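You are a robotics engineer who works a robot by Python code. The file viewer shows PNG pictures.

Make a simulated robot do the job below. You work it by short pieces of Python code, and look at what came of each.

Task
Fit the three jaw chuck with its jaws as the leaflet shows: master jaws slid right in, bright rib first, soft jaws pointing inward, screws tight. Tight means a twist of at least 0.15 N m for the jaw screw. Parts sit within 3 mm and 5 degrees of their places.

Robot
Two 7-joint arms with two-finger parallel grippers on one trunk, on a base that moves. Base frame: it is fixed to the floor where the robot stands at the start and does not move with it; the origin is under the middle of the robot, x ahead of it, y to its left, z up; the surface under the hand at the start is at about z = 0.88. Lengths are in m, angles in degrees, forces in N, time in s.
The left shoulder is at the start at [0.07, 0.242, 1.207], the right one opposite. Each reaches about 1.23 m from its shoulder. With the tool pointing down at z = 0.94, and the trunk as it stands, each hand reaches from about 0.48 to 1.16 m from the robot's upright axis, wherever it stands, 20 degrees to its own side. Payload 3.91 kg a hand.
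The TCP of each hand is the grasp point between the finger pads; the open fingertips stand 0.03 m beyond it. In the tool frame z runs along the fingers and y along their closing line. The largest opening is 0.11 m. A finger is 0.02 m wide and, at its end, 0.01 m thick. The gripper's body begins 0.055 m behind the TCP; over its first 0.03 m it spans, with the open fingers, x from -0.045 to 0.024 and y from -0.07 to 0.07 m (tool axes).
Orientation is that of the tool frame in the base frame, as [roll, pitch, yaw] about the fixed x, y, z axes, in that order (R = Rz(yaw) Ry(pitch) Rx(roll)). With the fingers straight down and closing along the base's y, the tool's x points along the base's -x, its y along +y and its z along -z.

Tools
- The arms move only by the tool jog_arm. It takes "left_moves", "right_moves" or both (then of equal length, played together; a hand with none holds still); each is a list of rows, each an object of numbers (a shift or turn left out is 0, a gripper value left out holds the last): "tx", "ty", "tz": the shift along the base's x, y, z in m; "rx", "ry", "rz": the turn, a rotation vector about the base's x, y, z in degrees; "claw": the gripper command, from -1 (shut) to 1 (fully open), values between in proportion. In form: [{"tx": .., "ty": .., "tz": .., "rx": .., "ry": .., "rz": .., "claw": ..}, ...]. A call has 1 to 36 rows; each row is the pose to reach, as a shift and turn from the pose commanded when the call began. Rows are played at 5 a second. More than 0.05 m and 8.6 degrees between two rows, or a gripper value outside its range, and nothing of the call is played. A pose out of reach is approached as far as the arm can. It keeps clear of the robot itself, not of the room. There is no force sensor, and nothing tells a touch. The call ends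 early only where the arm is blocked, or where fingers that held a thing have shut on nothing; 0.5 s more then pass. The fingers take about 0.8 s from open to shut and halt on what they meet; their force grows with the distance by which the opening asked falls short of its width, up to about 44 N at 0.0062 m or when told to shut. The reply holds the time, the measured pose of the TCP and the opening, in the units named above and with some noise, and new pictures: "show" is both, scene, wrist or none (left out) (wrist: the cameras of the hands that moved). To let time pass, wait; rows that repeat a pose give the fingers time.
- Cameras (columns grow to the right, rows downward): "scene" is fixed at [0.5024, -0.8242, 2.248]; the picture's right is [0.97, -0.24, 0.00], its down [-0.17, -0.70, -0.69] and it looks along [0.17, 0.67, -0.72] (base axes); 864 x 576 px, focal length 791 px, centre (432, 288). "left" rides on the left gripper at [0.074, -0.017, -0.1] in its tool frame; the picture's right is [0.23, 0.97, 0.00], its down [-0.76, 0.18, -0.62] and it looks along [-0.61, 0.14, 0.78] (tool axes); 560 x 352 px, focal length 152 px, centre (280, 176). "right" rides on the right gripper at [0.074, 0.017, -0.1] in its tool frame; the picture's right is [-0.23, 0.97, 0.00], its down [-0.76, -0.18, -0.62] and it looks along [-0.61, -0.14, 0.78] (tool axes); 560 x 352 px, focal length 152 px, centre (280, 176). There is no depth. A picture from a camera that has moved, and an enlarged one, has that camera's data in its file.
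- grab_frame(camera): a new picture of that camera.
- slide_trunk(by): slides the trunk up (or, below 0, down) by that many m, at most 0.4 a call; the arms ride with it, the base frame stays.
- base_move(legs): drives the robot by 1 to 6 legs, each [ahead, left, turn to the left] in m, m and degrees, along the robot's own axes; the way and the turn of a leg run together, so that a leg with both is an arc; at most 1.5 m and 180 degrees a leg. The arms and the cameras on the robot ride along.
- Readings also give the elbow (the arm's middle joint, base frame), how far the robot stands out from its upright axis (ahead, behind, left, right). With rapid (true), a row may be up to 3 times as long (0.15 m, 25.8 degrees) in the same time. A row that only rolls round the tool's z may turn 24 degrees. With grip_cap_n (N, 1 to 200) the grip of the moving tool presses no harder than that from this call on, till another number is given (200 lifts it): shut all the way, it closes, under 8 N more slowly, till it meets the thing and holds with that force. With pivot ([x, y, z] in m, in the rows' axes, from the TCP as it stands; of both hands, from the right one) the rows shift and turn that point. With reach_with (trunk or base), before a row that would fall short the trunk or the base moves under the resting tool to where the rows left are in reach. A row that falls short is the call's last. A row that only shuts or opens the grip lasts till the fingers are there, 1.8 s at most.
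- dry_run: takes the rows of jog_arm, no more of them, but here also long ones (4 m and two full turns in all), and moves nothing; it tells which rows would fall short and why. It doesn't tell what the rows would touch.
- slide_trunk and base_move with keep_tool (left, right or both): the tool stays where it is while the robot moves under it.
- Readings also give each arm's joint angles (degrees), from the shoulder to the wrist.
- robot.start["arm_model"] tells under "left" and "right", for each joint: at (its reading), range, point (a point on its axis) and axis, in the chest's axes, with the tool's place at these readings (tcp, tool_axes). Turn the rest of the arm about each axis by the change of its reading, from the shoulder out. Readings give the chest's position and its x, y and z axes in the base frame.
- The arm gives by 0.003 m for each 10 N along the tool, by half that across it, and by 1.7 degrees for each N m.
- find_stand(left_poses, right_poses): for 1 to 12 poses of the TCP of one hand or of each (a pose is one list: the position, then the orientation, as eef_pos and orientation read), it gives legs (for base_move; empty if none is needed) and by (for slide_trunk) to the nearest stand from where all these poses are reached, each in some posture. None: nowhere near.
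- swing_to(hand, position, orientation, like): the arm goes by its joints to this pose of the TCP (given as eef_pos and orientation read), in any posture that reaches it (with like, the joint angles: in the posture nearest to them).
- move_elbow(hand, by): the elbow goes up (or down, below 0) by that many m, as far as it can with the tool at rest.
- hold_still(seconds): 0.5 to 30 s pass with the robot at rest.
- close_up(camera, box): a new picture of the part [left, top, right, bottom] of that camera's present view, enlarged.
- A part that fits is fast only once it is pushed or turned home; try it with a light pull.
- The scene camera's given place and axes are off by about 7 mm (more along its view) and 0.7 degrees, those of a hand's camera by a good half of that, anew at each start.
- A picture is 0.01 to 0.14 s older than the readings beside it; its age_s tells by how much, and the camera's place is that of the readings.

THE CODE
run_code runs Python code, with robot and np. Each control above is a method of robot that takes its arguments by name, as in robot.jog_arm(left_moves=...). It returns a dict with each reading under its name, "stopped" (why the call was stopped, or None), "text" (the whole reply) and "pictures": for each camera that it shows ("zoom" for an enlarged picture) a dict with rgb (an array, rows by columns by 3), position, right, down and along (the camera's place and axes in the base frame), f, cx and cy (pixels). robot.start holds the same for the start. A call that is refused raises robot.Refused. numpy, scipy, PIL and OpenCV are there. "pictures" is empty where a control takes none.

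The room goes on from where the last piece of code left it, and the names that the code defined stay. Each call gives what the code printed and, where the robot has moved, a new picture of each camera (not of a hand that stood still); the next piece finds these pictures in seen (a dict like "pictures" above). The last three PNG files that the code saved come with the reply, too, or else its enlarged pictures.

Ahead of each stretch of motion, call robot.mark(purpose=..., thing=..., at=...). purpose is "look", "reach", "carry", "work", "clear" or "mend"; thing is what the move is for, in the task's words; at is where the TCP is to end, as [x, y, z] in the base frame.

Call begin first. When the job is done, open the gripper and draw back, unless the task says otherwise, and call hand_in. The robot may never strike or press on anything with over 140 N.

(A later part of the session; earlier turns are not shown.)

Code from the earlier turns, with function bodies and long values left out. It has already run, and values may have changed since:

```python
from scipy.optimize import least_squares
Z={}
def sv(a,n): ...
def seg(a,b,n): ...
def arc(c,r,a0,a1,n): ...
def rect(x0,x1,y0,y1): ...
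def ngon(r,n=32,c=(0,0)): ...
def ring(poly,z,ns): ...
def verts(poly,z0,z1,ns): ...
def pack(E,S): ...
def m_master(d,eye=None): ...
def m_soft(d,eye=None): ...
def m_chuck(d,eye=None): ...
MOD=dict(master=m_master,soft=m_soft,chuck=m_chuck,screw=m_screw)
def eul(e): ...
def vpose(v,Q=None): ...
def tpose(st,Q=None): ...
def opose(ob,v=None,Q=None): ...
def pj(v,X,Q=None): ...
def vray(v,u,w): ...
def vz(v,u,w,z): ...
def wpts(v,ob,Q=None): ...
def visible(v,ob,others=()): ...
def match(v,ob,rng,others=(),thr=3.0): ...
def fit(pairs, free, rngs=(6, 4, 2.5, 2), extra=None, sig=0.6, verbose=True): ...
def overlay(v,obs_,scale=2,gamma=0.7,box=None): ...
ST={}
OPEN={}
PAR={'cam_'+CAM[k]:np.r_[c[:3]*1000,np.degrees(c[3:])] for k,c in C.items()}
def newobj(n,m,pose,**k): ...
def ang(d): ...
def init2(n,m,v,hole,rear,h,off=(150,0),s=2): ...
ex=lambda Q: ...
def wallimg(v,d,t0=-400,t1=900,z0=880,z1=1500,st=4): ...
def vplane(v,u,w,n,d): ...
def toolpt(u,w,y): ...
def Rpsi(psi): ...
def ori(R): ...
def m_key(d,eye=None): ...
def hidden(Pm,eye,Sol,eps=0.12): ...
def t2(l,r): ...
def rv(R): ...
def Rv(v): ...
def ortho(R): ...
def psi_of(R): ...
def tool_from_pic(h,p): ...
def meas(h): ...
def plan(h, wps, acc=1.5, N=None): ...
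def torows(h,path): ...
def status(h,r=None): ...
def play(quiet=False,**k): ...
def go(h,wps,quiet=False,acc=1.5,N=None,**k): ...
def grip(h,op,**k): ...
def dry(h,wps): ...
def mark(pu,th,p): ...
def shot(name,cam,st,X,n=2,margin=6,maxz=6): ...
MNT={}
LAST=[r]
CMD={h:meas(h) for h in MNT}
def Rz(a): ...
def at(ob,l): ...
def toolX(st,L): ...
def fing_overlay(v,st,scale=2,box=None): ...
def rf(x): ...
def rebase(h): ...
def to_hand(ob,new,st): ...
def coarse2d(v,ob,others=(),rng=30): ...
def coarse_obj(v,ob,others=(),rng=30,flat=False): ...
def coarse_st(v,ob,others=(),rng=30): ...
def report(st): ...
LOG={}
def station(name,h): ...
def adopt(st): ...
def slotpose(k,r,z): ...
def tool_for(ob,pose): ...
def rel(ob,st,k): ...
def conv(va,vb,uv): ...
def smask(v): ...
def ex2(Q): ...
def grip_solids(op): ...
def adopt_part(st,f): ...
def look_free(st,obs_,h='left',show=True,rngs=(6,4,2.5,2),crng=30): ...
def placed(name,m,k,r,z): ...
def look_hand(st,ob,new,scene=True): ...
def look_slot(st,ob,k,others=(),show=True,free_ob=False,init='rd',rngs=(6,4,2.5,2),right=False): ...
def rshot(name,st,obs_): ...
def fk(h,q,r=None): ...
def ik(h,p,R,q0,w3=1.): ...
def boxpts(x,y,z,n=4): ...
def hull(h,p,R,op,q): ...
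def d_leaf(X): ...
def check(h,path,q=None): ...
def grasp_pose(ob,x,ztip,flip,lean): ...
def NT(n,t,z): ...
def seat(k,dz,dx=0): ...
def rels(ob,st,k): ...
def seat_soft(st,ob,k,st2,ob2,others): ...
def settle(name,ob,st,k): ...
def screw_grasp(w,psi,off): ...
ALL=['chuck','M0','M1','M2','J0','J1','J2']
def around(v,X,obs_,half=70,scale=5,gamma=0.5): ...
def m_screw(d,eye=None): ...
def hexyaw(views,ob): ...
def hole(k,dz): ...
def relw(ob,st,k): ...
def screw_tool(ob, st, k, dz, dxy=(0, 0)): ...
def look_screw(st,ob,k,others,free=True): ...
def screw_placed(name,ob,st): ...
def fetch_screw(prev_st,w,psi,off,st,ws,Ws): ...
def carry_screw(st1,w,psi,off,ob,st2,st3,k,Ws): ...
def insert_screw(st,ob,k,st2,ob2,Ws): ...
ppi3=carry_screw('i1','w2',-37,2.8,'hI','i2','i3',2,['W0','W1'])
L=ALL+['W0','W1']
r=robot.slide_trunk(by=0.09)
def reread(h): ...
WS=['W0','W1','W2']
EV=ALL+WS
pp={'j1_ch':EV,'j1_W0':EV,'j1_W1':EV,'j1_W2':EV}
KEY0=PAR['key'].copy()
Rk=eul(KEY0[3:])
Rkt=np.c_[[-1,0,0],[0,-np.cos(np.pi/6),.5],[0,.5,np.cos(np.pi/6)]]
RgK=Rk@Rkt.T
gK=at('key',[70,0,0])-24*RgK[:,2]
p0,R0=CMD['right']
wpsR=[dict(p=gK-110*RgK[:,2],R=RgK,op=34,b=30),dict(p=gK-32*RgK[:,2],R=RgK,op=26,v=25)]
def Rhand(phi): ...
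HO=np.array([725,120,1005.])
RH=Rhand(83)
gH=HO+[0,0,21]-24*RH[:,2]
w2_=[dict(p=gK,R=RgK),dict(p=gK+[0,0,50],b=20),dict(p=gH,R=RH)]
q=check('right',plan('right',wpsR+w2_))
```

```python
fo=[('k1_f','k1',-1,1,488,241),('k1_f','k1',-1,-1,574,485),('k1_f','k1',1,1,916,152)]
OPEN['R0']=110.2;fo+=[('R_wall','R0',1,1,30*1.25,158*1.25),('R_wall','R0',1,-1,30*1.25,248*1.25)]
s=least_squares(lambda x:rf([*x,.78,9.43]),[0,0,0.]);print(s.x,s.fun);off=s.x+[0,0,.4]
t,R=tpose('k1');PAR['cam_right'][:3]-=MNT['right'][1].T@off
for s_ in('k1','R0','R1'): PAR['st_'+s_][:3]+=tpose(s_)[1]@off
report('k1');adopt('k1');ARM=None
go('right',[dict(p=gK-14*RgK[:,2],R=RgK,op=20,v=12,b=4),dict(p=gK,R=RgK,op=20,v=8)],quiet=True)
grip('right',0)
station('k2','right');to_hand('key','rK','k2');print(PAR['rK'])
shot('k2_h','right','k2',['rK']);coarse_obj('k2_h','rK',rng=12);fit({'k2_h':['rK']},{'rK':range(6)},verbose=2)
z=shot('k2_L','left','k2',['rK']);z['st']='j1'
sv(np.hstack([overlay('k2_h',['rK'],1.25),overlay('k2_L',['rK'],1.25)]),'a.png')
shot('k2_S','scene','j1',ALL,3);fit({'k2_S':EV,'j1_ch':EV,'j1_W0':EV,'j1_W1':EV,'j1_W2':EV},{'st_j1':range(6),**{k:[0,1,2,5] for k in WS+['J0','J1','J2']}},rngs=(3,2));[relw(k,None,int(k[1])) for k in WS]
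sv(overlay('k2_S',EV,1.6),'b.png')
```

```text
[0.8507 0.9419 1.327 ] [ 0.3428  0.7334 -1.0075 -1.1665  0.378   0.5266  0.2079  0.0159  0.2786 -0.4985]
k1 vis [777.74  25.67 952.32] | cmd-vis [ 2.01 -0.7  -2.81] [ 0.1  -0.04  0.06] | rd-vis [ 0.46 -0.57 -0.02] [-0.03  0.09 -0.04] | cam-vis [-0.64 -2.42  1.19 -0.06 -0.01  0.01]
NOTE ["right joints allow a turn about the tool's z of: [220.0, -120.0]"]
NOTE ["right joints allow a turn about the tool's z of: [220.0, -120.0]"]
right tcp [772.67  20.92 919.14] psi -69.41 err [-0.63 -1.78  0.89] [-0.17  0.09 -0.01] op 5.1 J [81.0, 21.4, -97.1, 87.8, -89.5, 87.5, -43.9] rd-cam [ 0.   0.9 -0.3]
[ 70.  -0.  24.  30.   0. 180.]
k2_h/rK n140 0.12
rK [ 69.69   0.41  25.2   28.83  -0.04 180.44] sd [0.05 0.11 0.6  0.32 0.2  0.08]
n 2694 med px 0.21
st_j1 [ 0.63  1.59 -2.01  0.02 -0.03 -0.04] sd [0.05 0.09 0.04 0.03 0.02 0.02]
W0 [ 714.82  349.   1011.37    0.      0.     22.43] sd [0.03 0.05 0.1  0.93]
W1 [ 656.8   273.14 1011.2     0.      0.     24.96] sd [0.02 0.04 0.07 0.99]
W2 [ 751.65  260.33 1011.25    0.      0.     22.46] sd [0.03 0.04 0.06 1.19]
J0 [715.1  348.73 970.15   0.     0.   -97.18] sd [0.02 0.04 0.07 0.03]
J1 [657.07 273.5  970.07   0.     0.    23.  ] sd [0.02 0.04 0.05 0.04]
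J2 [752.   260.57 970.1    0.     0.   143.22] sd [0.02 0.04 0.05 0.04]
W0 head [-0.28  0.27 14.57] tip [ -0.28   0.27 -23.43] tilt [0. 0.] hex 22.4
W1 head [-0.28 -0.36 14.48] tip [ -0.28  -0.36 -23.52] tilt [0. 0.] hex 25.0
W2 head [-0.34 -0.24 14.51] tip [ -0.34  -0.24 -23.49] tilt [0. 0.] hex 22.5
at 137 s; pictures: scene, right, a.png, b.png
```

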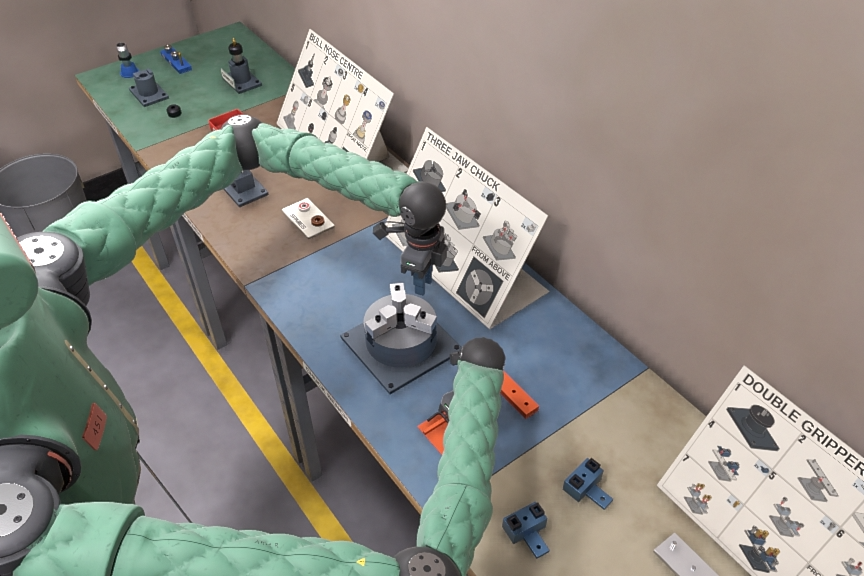

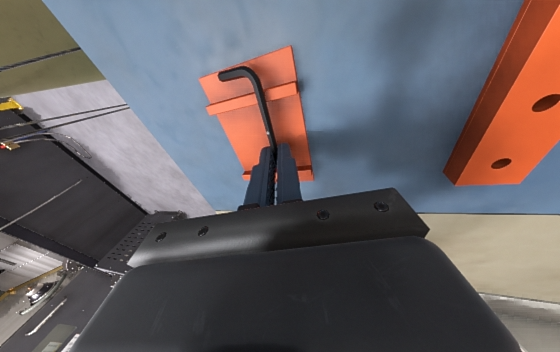

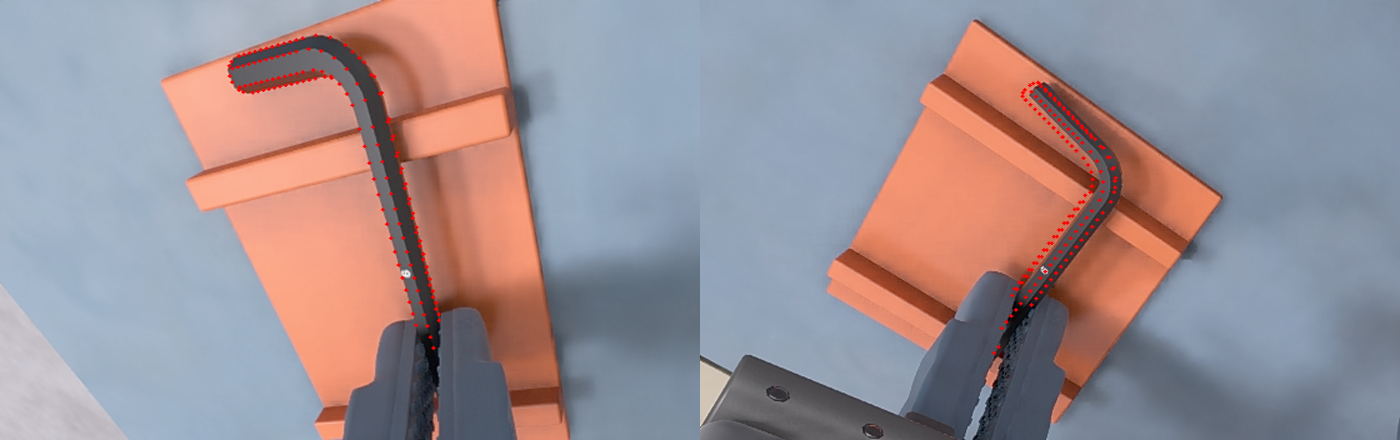

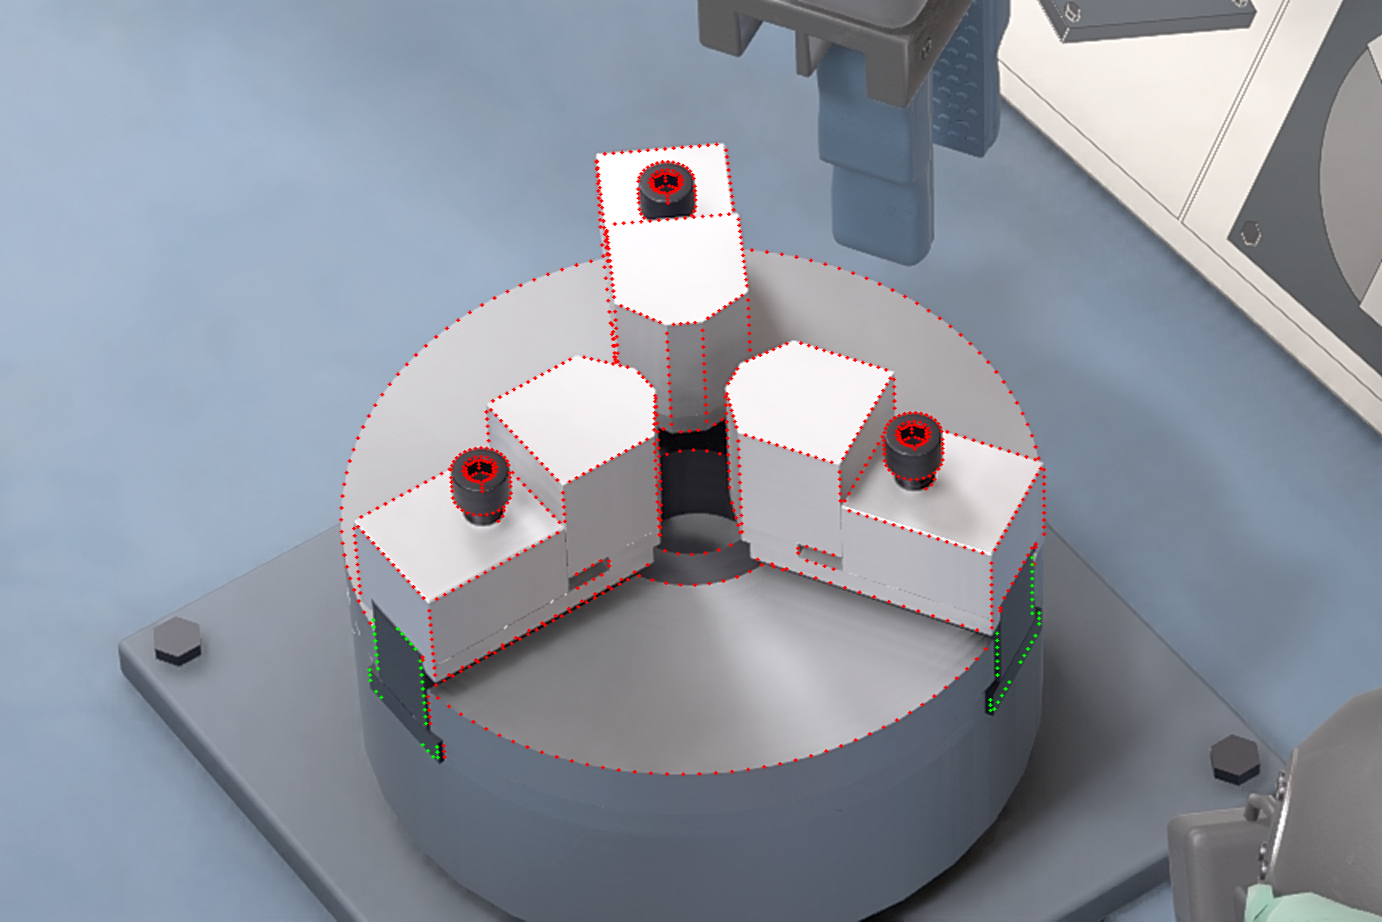

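```python
KPUT=CMD['right'];RK0=PAR['rK'].copy()
RH=Rhand(100);gH=HO+[0,0,21.8]-24.5*RH[:,2];p0,R0=CMD['right']
wR=[dict(p=p0+[0,0,30],v=14,b=15),dict(p=gH,R=RH)]
kt=gH+RH@PAR['rK'][:3];kR=RH@eul(PAR['rK'][3:]);psiL=ang(-kR[:,1]);print(kt,psiL)
wL=[dict(p=CMD['left'][0]+[-5,-25,30],b=20),dict(p=kt+[0,0,52],R=Rpsi(psiL),op=26)]
pR=plan('right',wR);pL=plan('left',wL,N=len(pR),acc=5)
tx=robot.dry_run(left_moves=torows('left',pL),right_moves=torows('right',pR))['text'];print(tx,len(pR));assert tx.startswith('every')
def mutual(pL,pR):
    ql=LAST[0]['left_joint angles'];qr=LAST[0]['right_joint angles'];out=[]
    for a,b in zip(pL,pR):
        A=hull('left',a[0],a[1],a[2],ql);B=hull('right',b[0],b[1],b[2],qr);ks=['fing','body','box','cam','camarm','ring','ball']
        XA,rA=[np.concatenate([A[k][i] for k in ks]) for i in(0,1)];XB,rB=[np.concatenate([B[k][i] for k in ks]) for i in(0,1)]
        out.append(round((np.linalg.norm(XA[:,None]-XB[None],axis=2)-rA[:,None]-rB[None]).min()))
    return out
m=mutual(pL,pR);print(m);assert min(m)>30
mark('carry','hex key',gH);play(left=pL,right=pR);print(LAST[0]['right_elbow'])
station('k3','right');station('j2','left')
shot('k3_h','right','k3',['rK'],3);shot('k3_ch','right','k3',ALL,2);shot('j2_ch','left','j2',ALL,2)
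t,R=opose('rK','k3');newobj('keyH','key',[*t,*ori(R)])
shot('j2_k','left','j2',['keyH'],3);shot('j2_S','scene','k3',['keyH'],3)
sv(np.vstack([np.hstack([overlay('k3_h',['keyH'],1.25),overlay('j2_k',['keyH'],1.25)]),np.hstack([overlay('k3_ch',EV,1.25),overlay('j2_ch',EV,1.25)])]),'a.png');sv(overlay('j2_S',['keyH'],1.5),'b.png')
```

```text
[ 725.2784  120.7611 1096.489 ] -18.831542256956386
every row is in reach 16
[116, 110, 101, 102, 102, 99, 96, 94, 93, 92, 90, 88, 87, 88, 83, 81]
NOTE ["left joints allow a turn about the tool's z of: [220.0, -120.0]", "right joints allow a turn about the tool's z of: [320.0, -110.0]"]
left tcp [ 723.8   120.64 1149.42] psi -18.91 err [-1.48 -0.12  0.93] [ 0.25 -0.57 -0.08] op 24.6 J [81.8, 40.0, -74.0, 110.8, 86.7, -102.2, 50.6] rd-cam [-0.2 -1.   0.3]
right tcp [ 729.02   93.59 1027.3 ] psi -62.18 err [-0.24 -2.29  0.5 ] [-0.3  -0.16 -0.43] op 5.1 J [44.7, 28.1, -55.8, 97.2, -49.2, 47.8, -75.0] rd-cam [ 0.4  2.  -0.2]
[0.432, -0.4724, 0.9607]
at 141 s; pictures: scene, right, left, a.png, b.png
```

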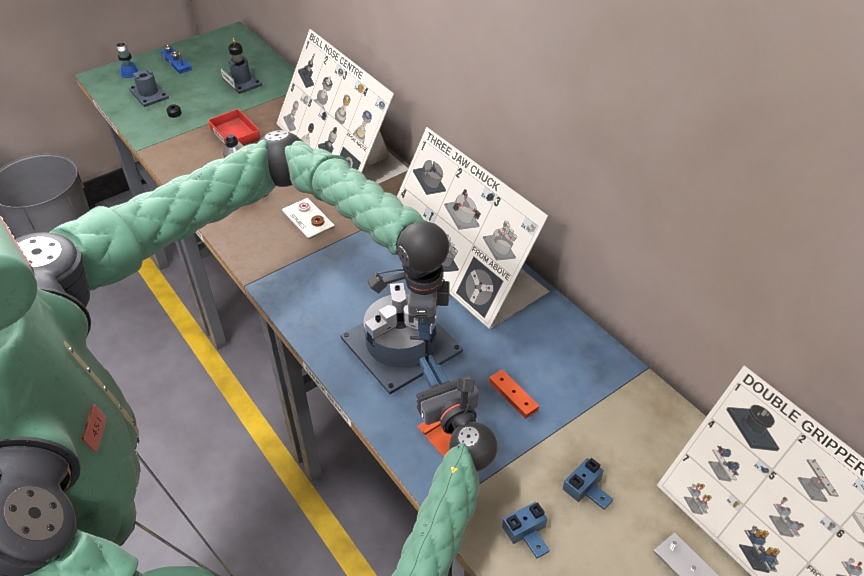

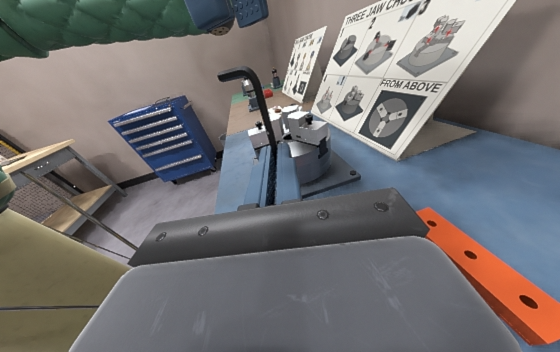

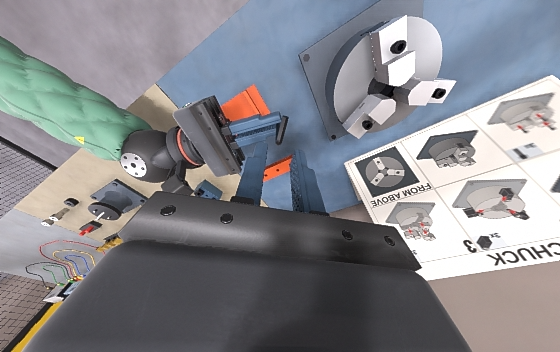

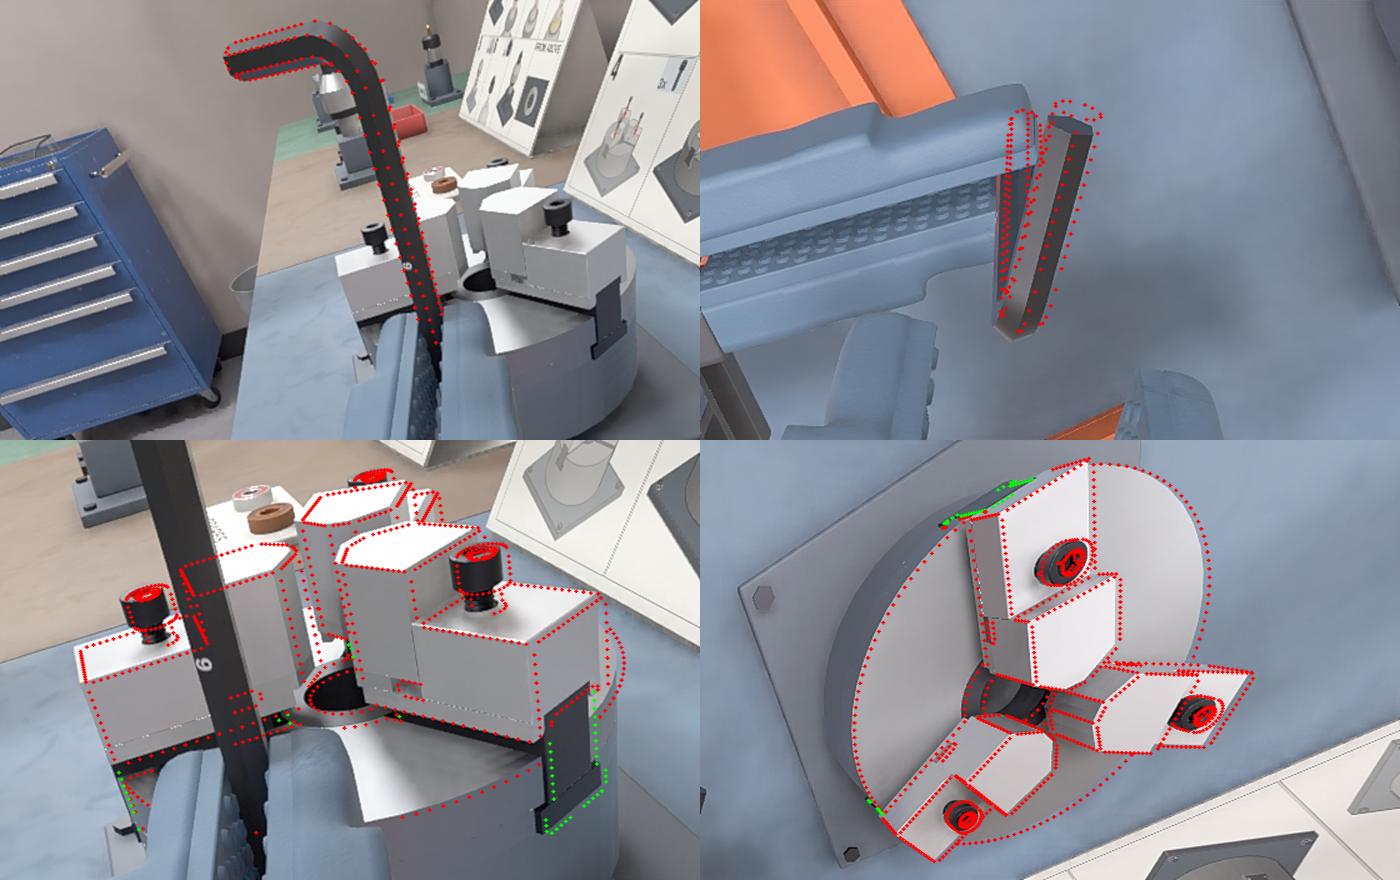

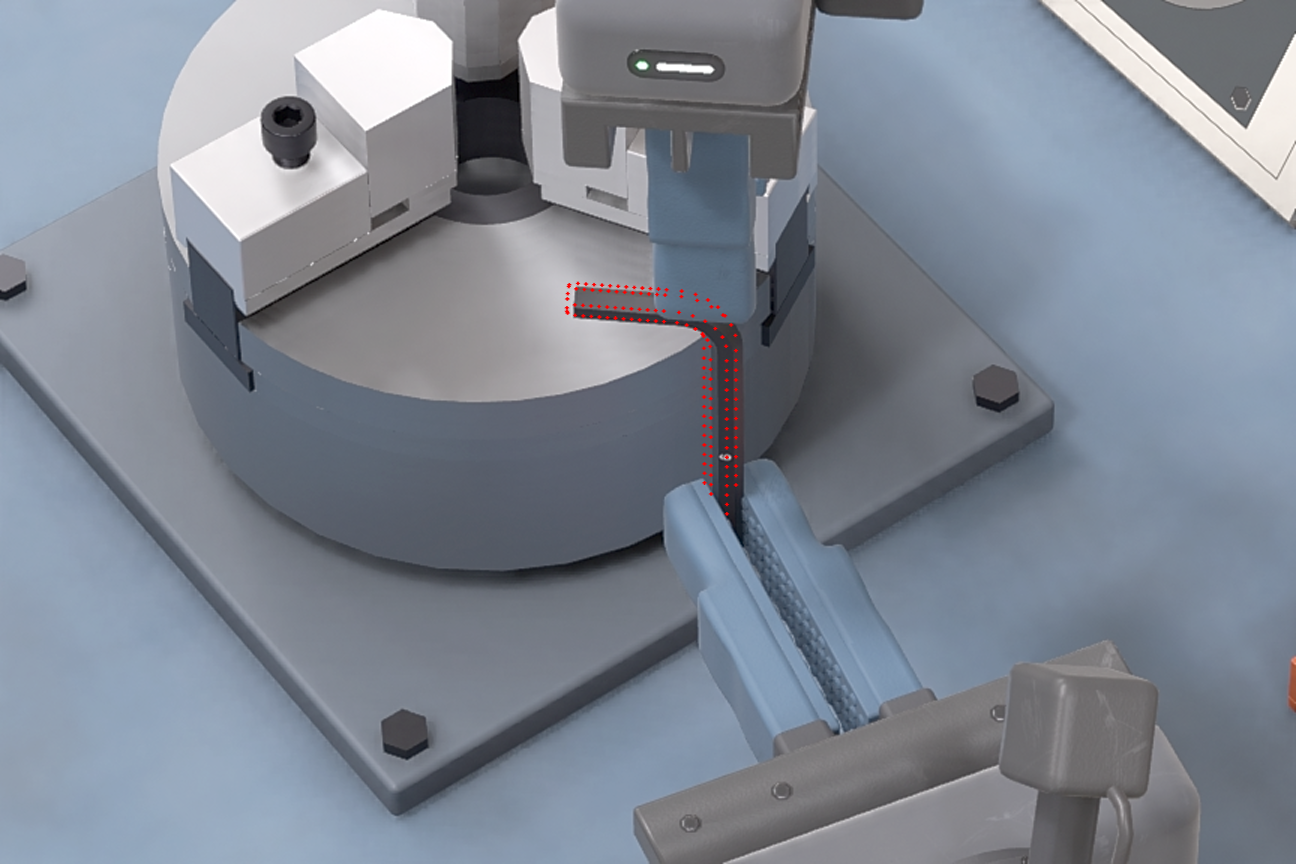

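```python
lib11=r'''
_visible0=globals().get('_visible0',visible)
def visible(v,ob,others=()):
    X,T,uv,vis=_visible0(v,ob,others)
    if Z[v].get('hold2'):
        o,_=vpose(v);tt,tR=tpose(Z[v]['hold2']); vis=vis&~hidden((X-tt)@tR,(o-tt)@tR,grip_solids(OPEN[Z[v]['hold2']]),eps=-0.7)
    return X,T,uv,vis
'''
open('lib11.py','w').write(lib11);exec(lib11)
Z['j2_k']['hold2']='k3';Z['j2_S']['hold2']='j2'
coarse_st('k3_ch','J2',EV,15);coarse_st('j2_ch','chuck',EV,15)
fit({'k3_ch':EV+['keyH'],'j2_ch':EV},{'st_k3':range(6),'st_j2':range(6)},verbose=1);report('k3');report('j2')
fit({'k3_h':['rK']},{'rK':range(6)},verbose=1)
t,R=opose('rK','k3');newobj('keyH','key',[*t,*ori(R)])
# keep away from gimbal lock: express the key in the left tool frame with a turned model
def m_keyv(d,eye=None):
    Pm,T,Sol=m_key(d);A=np.array([[0,1,0],[0,0,1],[1,0,0.]]);o=np.array([d[0],0,0])   # origin at the long tip, z along the long arm, x along the short arm
    return (Pm-o)@A.T,T@A.T,[('H',N@A.T,b-N@o) for _,N,b in Sol]
MOD['keyv']=m_keyv;PAR['d_keyv']=PAR['d_key'].copy();AK=np.array([[0,1,0],[0,0,1],[1,0,0.]])
newobj('keyH','keyv',[*(t+R@[PAR['d_key'][0],0,0]),*ori(R@AK.T)])
ppho={'k3_ch':EV+['keyH'],'j2_ch':EV,'k3_h':['keyH'],'j2_k':['keyH'],'j2_S':['keyH']}
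fit(ppho,{'st_k3':range(6),'st_j2':range(6),'keyH':range(6)},rngs=(8,5,3,2),verbose=2)
to_hand('keyH','lK','j2');print(PAR['lK'])
sv(np.vstack([np.hstack([overlay('k3_h',['keyH'],1.25),overlay('j2_k',['keyH'],1.25)]),np.hstack([overlay('k3_ch',EV+['keyH'],1.25),overlay('j2_S',['keyH'],2.5,box=[320,170,600,346])])]),'a.png')
sts=[s_ for s_ in LOG if LOG[s_]['h']=='left' and s_ not in('d2','e2','f2','g2','h2','i2')]
A=[];b1=[];b2=[];c1=[];c2=[]
for s_ in sts:
    t,R=tpose(s_);A.append(np.c_[np.eye(3),R]);b1.append(LOG[s_]['rd'][0]-t);b2.append(ST[s_][0]-t);c1.append(rv(LOG[s_]['rd'][1]@R.T));c2.append(rv(ST[s_][1]@R.T))
A=np.vstack(A)[:,[0,1,2,3,4]]
for b in(b1,b2,c1,c2):
    x=np.linalg.lstsq(A,np.concatenate(b),rcond=None)[0];print(x,np.std(A@x-np.concatenate(b)))
print(np.sqrt(np.diag(np.linalg.inv(A.T@A))))
```

```text
n 1742 med px 0.21
st_k3 [ 1.07  1.97 -0.32  0.02  0.1   0.09] sd [0.08 0.08 0.09 0.02 0.02 0.02]
st_j2 [ 0.01 -0.04  0.42  0.07  0.09  0.01] sd [0.12 0.08 0.13 0.03 0.03 0.02]
k3 vis [ 730.09   95.55 1026.98] | cmd-vis [-0.83  0.32 -0.18] [0.28 0.07 0.34] | rd-vis [-0.69  0.05  0.12] [-0.08 -0.11 -0.16] | cam-vis [-1.07 -1.97  0.32 -0.02 -0.1  -0.09]
j2 vis [ 723.81  120.6  1149.84] | cmd-vis [ 1.47  0.16 -1.35] [-0.33  0.47  0.07] | rd-vis [-0.21 -1.   -0.14] [ 0.05  0.03 -0.1 ] | cam-vis [-0.01  0.04 -0.42 -0.07 -0.09 -0.01]
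n 121 med px 0.14
rK [ 69.68  -0.08  27.02  27.76  -0.22 180.31] sd [0.05 0.13 0.7  0.41 0.22 0.09]
k3_ch/chuck n85 0.34; k3_ch/M0 n3 1.31; k3_ch/M1 n10 0.17; k3_ch/M2 n34 1.40; k3_ch/J0 n106 0.32; k3_ch/J1 n119 0.16; k3_ch/J2 n175 0.23; k3_ch/W0 n57 0.83; k3_ch/W1 n89 0.55; k3_ch/W2 n84 0.39; k3_ch/keyH n36 0.38; j2_ch/chuck n126 0.09; j2_ch/M1 n34 0.23; j2_ch/M2 n8 1.07; j2_ch/J0 n169 0.15; j2_ch/J1 n185 0.12; j2_ch/J2 n186 0.13; j2_ch/W0 n81 0.28; j2_ch/W1 n96 0.31; j2_ch/W2 n90 0.26; k3_h/keyH n122 0.16; j2_k/keyH n41 0.40; j2_S/keyH n58 1.06
st_k3 [ 1.18  2.07 -0.35  0.02  0.12  0.12] sd [0.06 0.07 0.08 0.02 0.02 0.02]
st_j2 [-0.18 -0.17  0.33  0.11  0.05 -0.01] sd [0.09 0.07 0.12 0.03 0.03 0.02]
keyH [ 725.36  121.89 1005.04 -179.61   -0.01  160.62] sd [0.08 0.1  0.07 0.07 0.07 0.15]
[ -0.2523   0.6097 144.7277   0.9104   0.3757   0.4562]
[-0.1399 -0.4658  0.0631  0.0877  0.1436] 0.6015764598825463
[-0.8389 -0.042  -0.02   -0.5487 -0.0137] 0.6462434731229325
[-0.017  -0.0095 -0.0162 -0.0215  0.0292] 0.07230666949238446
[ 0.0309  0.0202  0.0553  0.0164 -0.009 ] 0.06753285820372563
[0.2069 0.2069 0.1691 0.2069 0.2069]
at 141 s; pictures: a.png
```

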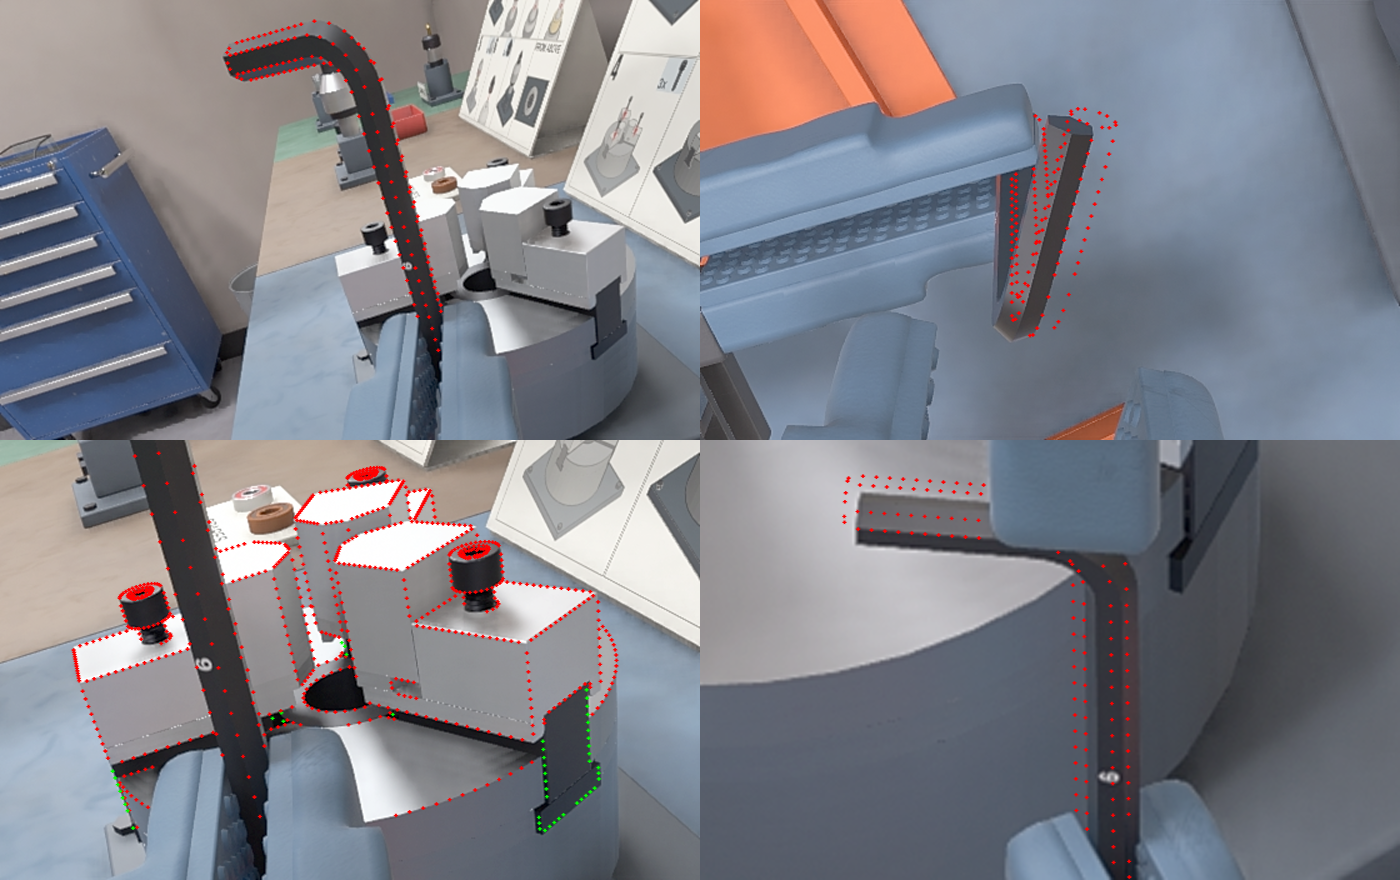

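```python
fit({'k3_ch':EV+['keyH'],'j2_ch':EV},{'st_j2':range(6)},verbose=0)
PAR['rK'][:]=[69.7,0.35,24.0,29,-0.1,180.4]
t,R=opose('rK','k3');newobj('keyH','keyv',[*(t+R@[PAR['d_key'][0],0,0]),*ori(R@AK.T)])
print(coarse2d('j2_k','keyH',rng=20),coarse2d('j2_S','keyH',rng=8))
fit(ppho,{'keyH':range(6)},rngs=(8,5,3,2),verbose=0)
fit(ppho,{'st_k3':range(6),'st_j2':range(6),'keyH':range(6),'d_keyv':[1,2,3]},rngs=(4,3,2),verbose=2)
to_hand('keyH','lK','j2');print(PAR['lK'])
sv(np.vstack([np.hstack([overlay('k3_h',['keyH'],1.25),overlay('j2_k',['keyH'],1.25)]),np.hstack([overlay('k3_ch',EV+['keyH'],1.25),overlay('j2_S',['keyH'],2.5,box=[320,170,600,346])])]),'a.png')
shot('k3_W2','right','k3',['W2'],3);sv(around('k3_W2',PAR['W2'][:3]-[0,0,7],[],70,7),'b.png')
```

```text
[-0.205  -0.3592 -0.0697] [-0.0592 -0.2401 -0.2053]
k3_ch/chuck n85 0.30; k3_ch/M0 n3 1.46; k3_ch/M1 n10 0.16; k3_ch/M2 n34 1.43; k3_ch/J0 n106 0.37; k3_ch/J1 n118 0.21; k3_ch/J2 n175 0.25; k3_ch/W0 n56 0.78; k3_ch/W1 n87 0.51; k3_ch/W2 n84 0.36; k3_ch/keyH n38 0.11; j2_ch/chuck n126 0.08; j2_ch/M1 n34 0.23; j2_ch/M2 n8 1.08; j2_ch/J0 n169 0.17; j2_ch/J1 n185 0.13; j2_ch/J2 n186 0.11; j2_ch/W0 n82 0.27; j2_ch/W1 n95 0.26; j2_ch/W2 n90 0.30; k3_h/keyH n122 0.18; j2_k/keyH n120 0.18; j2_S/keyH n113 0.11
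st_k3 [ 0.98  1.96 -0.54  0.09  0.07  0.07] sd [0.05 0.07 0.07 0.02 0.02 0.01]
st_j2 [ 0.09 -0.13  0.39  0.1   0.11  0.02] sd [0.08 0.06 0.11 0.02 0.02 0.01]
keyH [ 726.12  118.91 1004.96 -179.71   -0.07  160.41] sd [0.07 0.08 0.06 0.06 0.06 0.08]
d_keyv [91.51 32.41  2.99  9.91] sd [0.07 0.01 0.13]
[ -1.8093  -2.0061 144.8513   0.7766   0.3859   0.7006]
at 141 s; pictures: a.png, b.png
```

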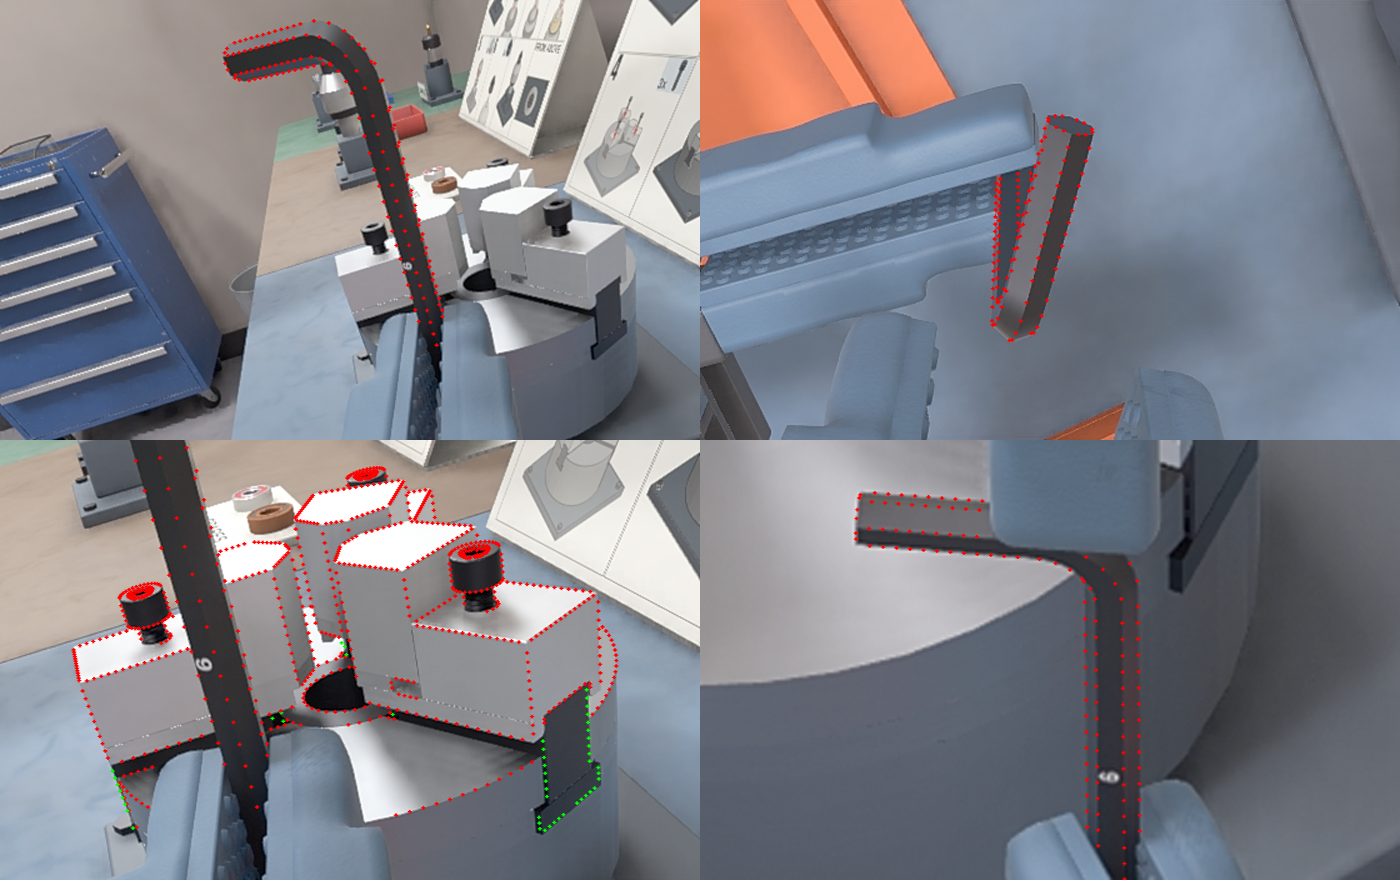

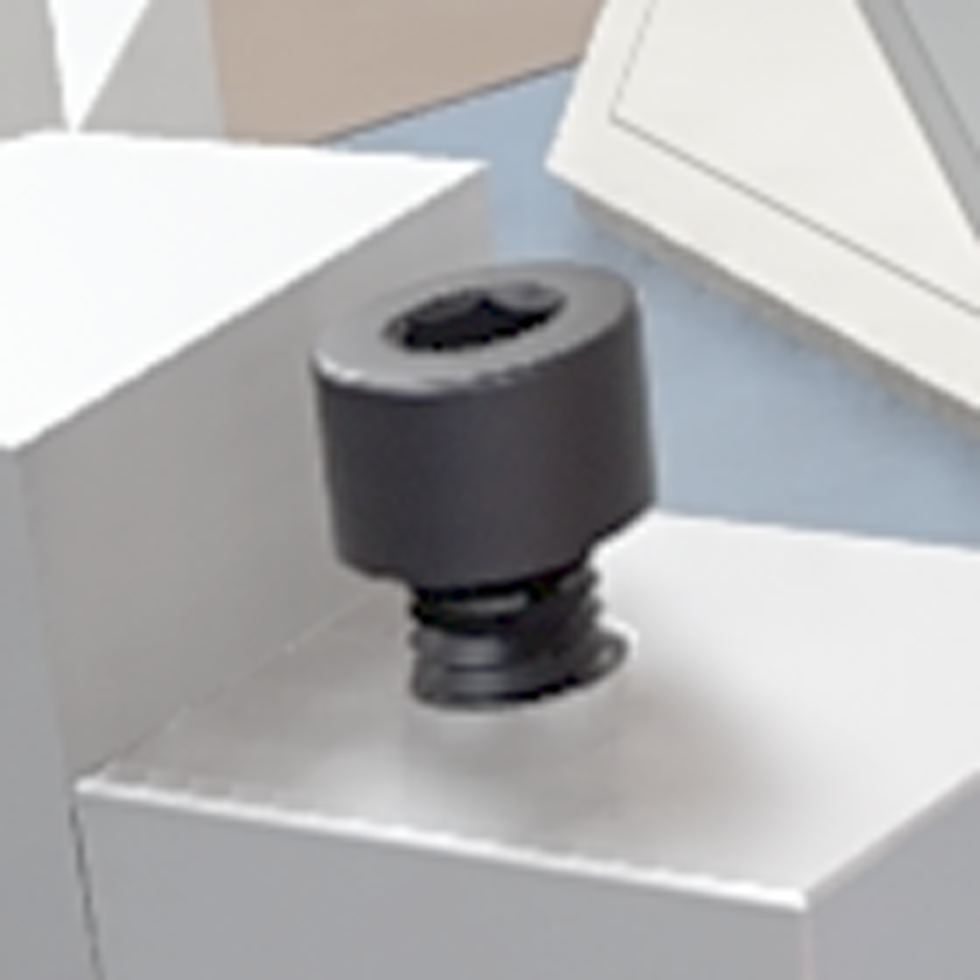

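```python
adopt_part('j2',0.9)
newobj('lK','keyv',[-0.1,0.1,86.5,0,0,0],hand=True)
TH=tool_for('lK',opose('keyH'));mark('reach','hex key',TH['p'])
go('left',[dict(p=TH['p']+[0,0,40],R=TH['R'],v=12,b=4,op=22),dict(TH,v=12,op=18)])
def look_ho(st):
    station(st,'left');shot(st+'_ch','left',st,ALL,2);shot(st+'_k','left',st,['keyH'],3)['hold2']='k3'
    coarse_st(st+'_ch','chuck',EV,10)
    pp={st+'_ch':EV,st+'_k':['keyH']};fit(pp,{'st_'+st:range(6)},verbose=2);report(st)
    to_hand('keyH','lK_',st);print(PAR['lK_'],'at pads',PAR['lK_'][:3]+eul(PAR['lK_'][3:])@[0,0,-72]);sv(np.hstack([overlay(st+'_k',['keyH'],1.25),overlay(st+'_ch',EV,1.25)]),'a.png');return pp
ppj3=look_ho('j3')
```

```text
NOTE ["left joints allow a turn about the tool's z of: [220.0, -120.0]"]
left tcp [ 727.1   119.07 1091.64] psi -19.28 err [ 0.86 -0.16  0.19] [0.29 0.1  0.31] op 18.5 J [77.9, 40.1, -75.6, 110.1, 83.3, -99.2, 48.9] rd-cam [-0.3 -0.2  1. ]
j3_ch/chuck n120 0.13; j3_ch/M1 n33 0.46; j3_ch/M2 n8 0.76; j3_ch/J0 n164 0.14; j3_ch/J1 n165 0.22; j3_ch/J2 n186 0.13; j3_ch/W0 n80 0.43; j3_ch/W1 n92 0.28; j3_ch/W2 n86 0.41; j3_k/keyH n118 0.21
st_j3 [ 1.17  0.46  0.27 -0.1   0.12 -0.03] sd [0.04 0.01 0.07 0.01 0.02 0.01]
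j3 vis [ 728.27  119.53 1091.92] | cmd-vis [-2.03 -0.3  -0.46] [-0.18 -0.22 -0.28] | rd-vis [-1.47 -0.63  0.68] [ 0.07 -0.07 -0.19] | cam-vis [-1.17 -0.46 -0.27  0.1  -0.12  0.03]
[ 1.3101 -1.0038 86.9689  0.0995 -0.2681  0.2782] at pads [ 1.6464 -0.8772 14.9698]
at 142 s; pictures: scene, left, a.png
```

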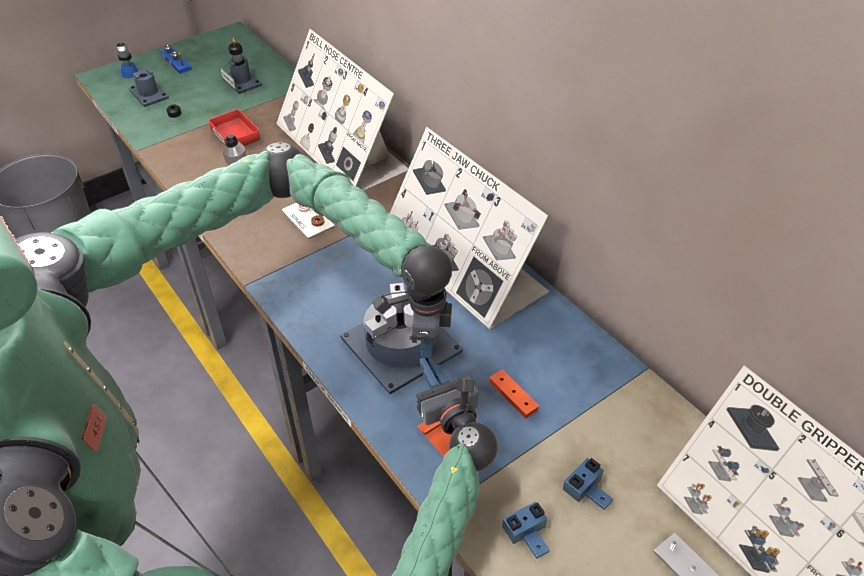

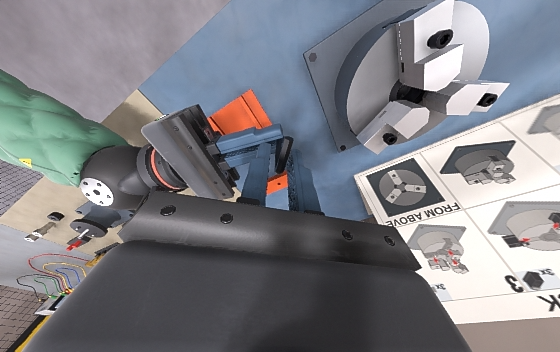

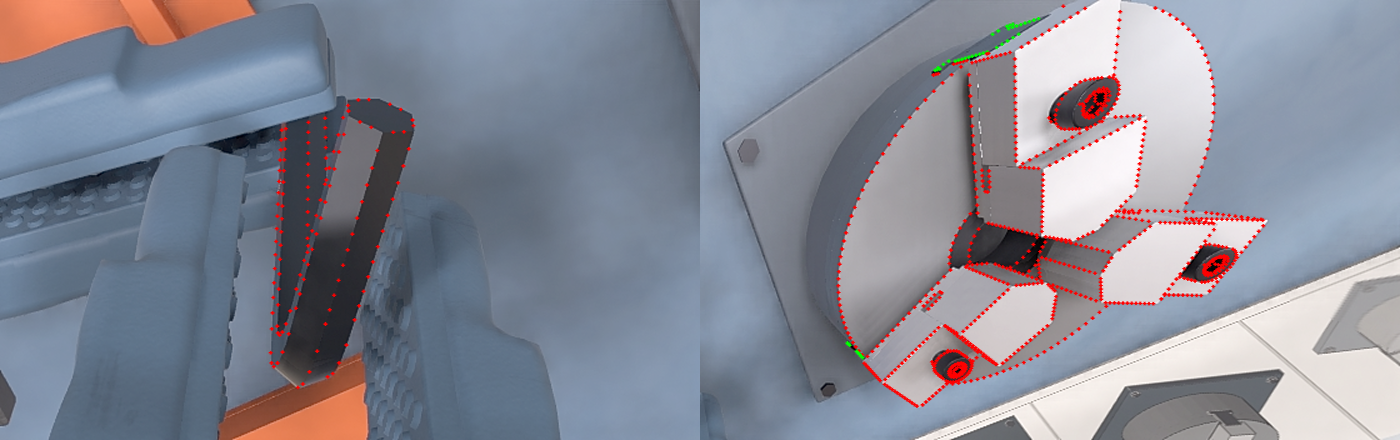

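```python
adopt_part('j3',0.9)
go('left',[dict(TH,v=1.2,op=14)])
ppj4=look_ho('j4')
```

```text
NOTE ["left joints allow a turn about the tool's z of: [220.0, -120.0]"]
left tcp [ 724.49  119.11 1091.49] psi -19.94 err [-1.75 -0.12  0.03] [ 0.   -0.35 -0.35] op 15.5 J [77.8, 40.3, -75.5, 110.7, 82.9, -98.9, 48.7] rd-cam [ 0.4 -0.7 -0.4]
j4_ch/chuck n116 0.14; j4_ch/M1 n34 0.45; j4_ch/M2 n8 0.79; j4_ch/J0 n164 0.16; j4_ch/J1 n164 0.20; j4_ch/J2 n185 0.12; j4_ch/W0 n79 0.37; j4_ch/W1 n92 0.29; j4_ch/W2 n88 0.43; j4_k/keyH n114 0.19
st_j4 [ 1.33  0.17 -0.4  -0.02  0.18  0.1 ] sd [0.04 0.01 0.07 0.01 0.02 0.01]
j4 vis [ 725.82  119.28 1091.09] | cmd-vis [ 0.42 -0.05  0.37] [0.02 0.18 0.25] | rd-vis [-0.92 -0.88  0.01] [-0.08 -0.08 -0.16] | cam-vis [-1.33 -0.17  0.4   0.02 -0.18 -0.1 ]
[-0.2524  0.1329 86.1284  0.0416  0.1699 -0.2503] at pads [-0.4657  0.1861 14.1287]
at 144 s; pictures: scene, left, a.png
```

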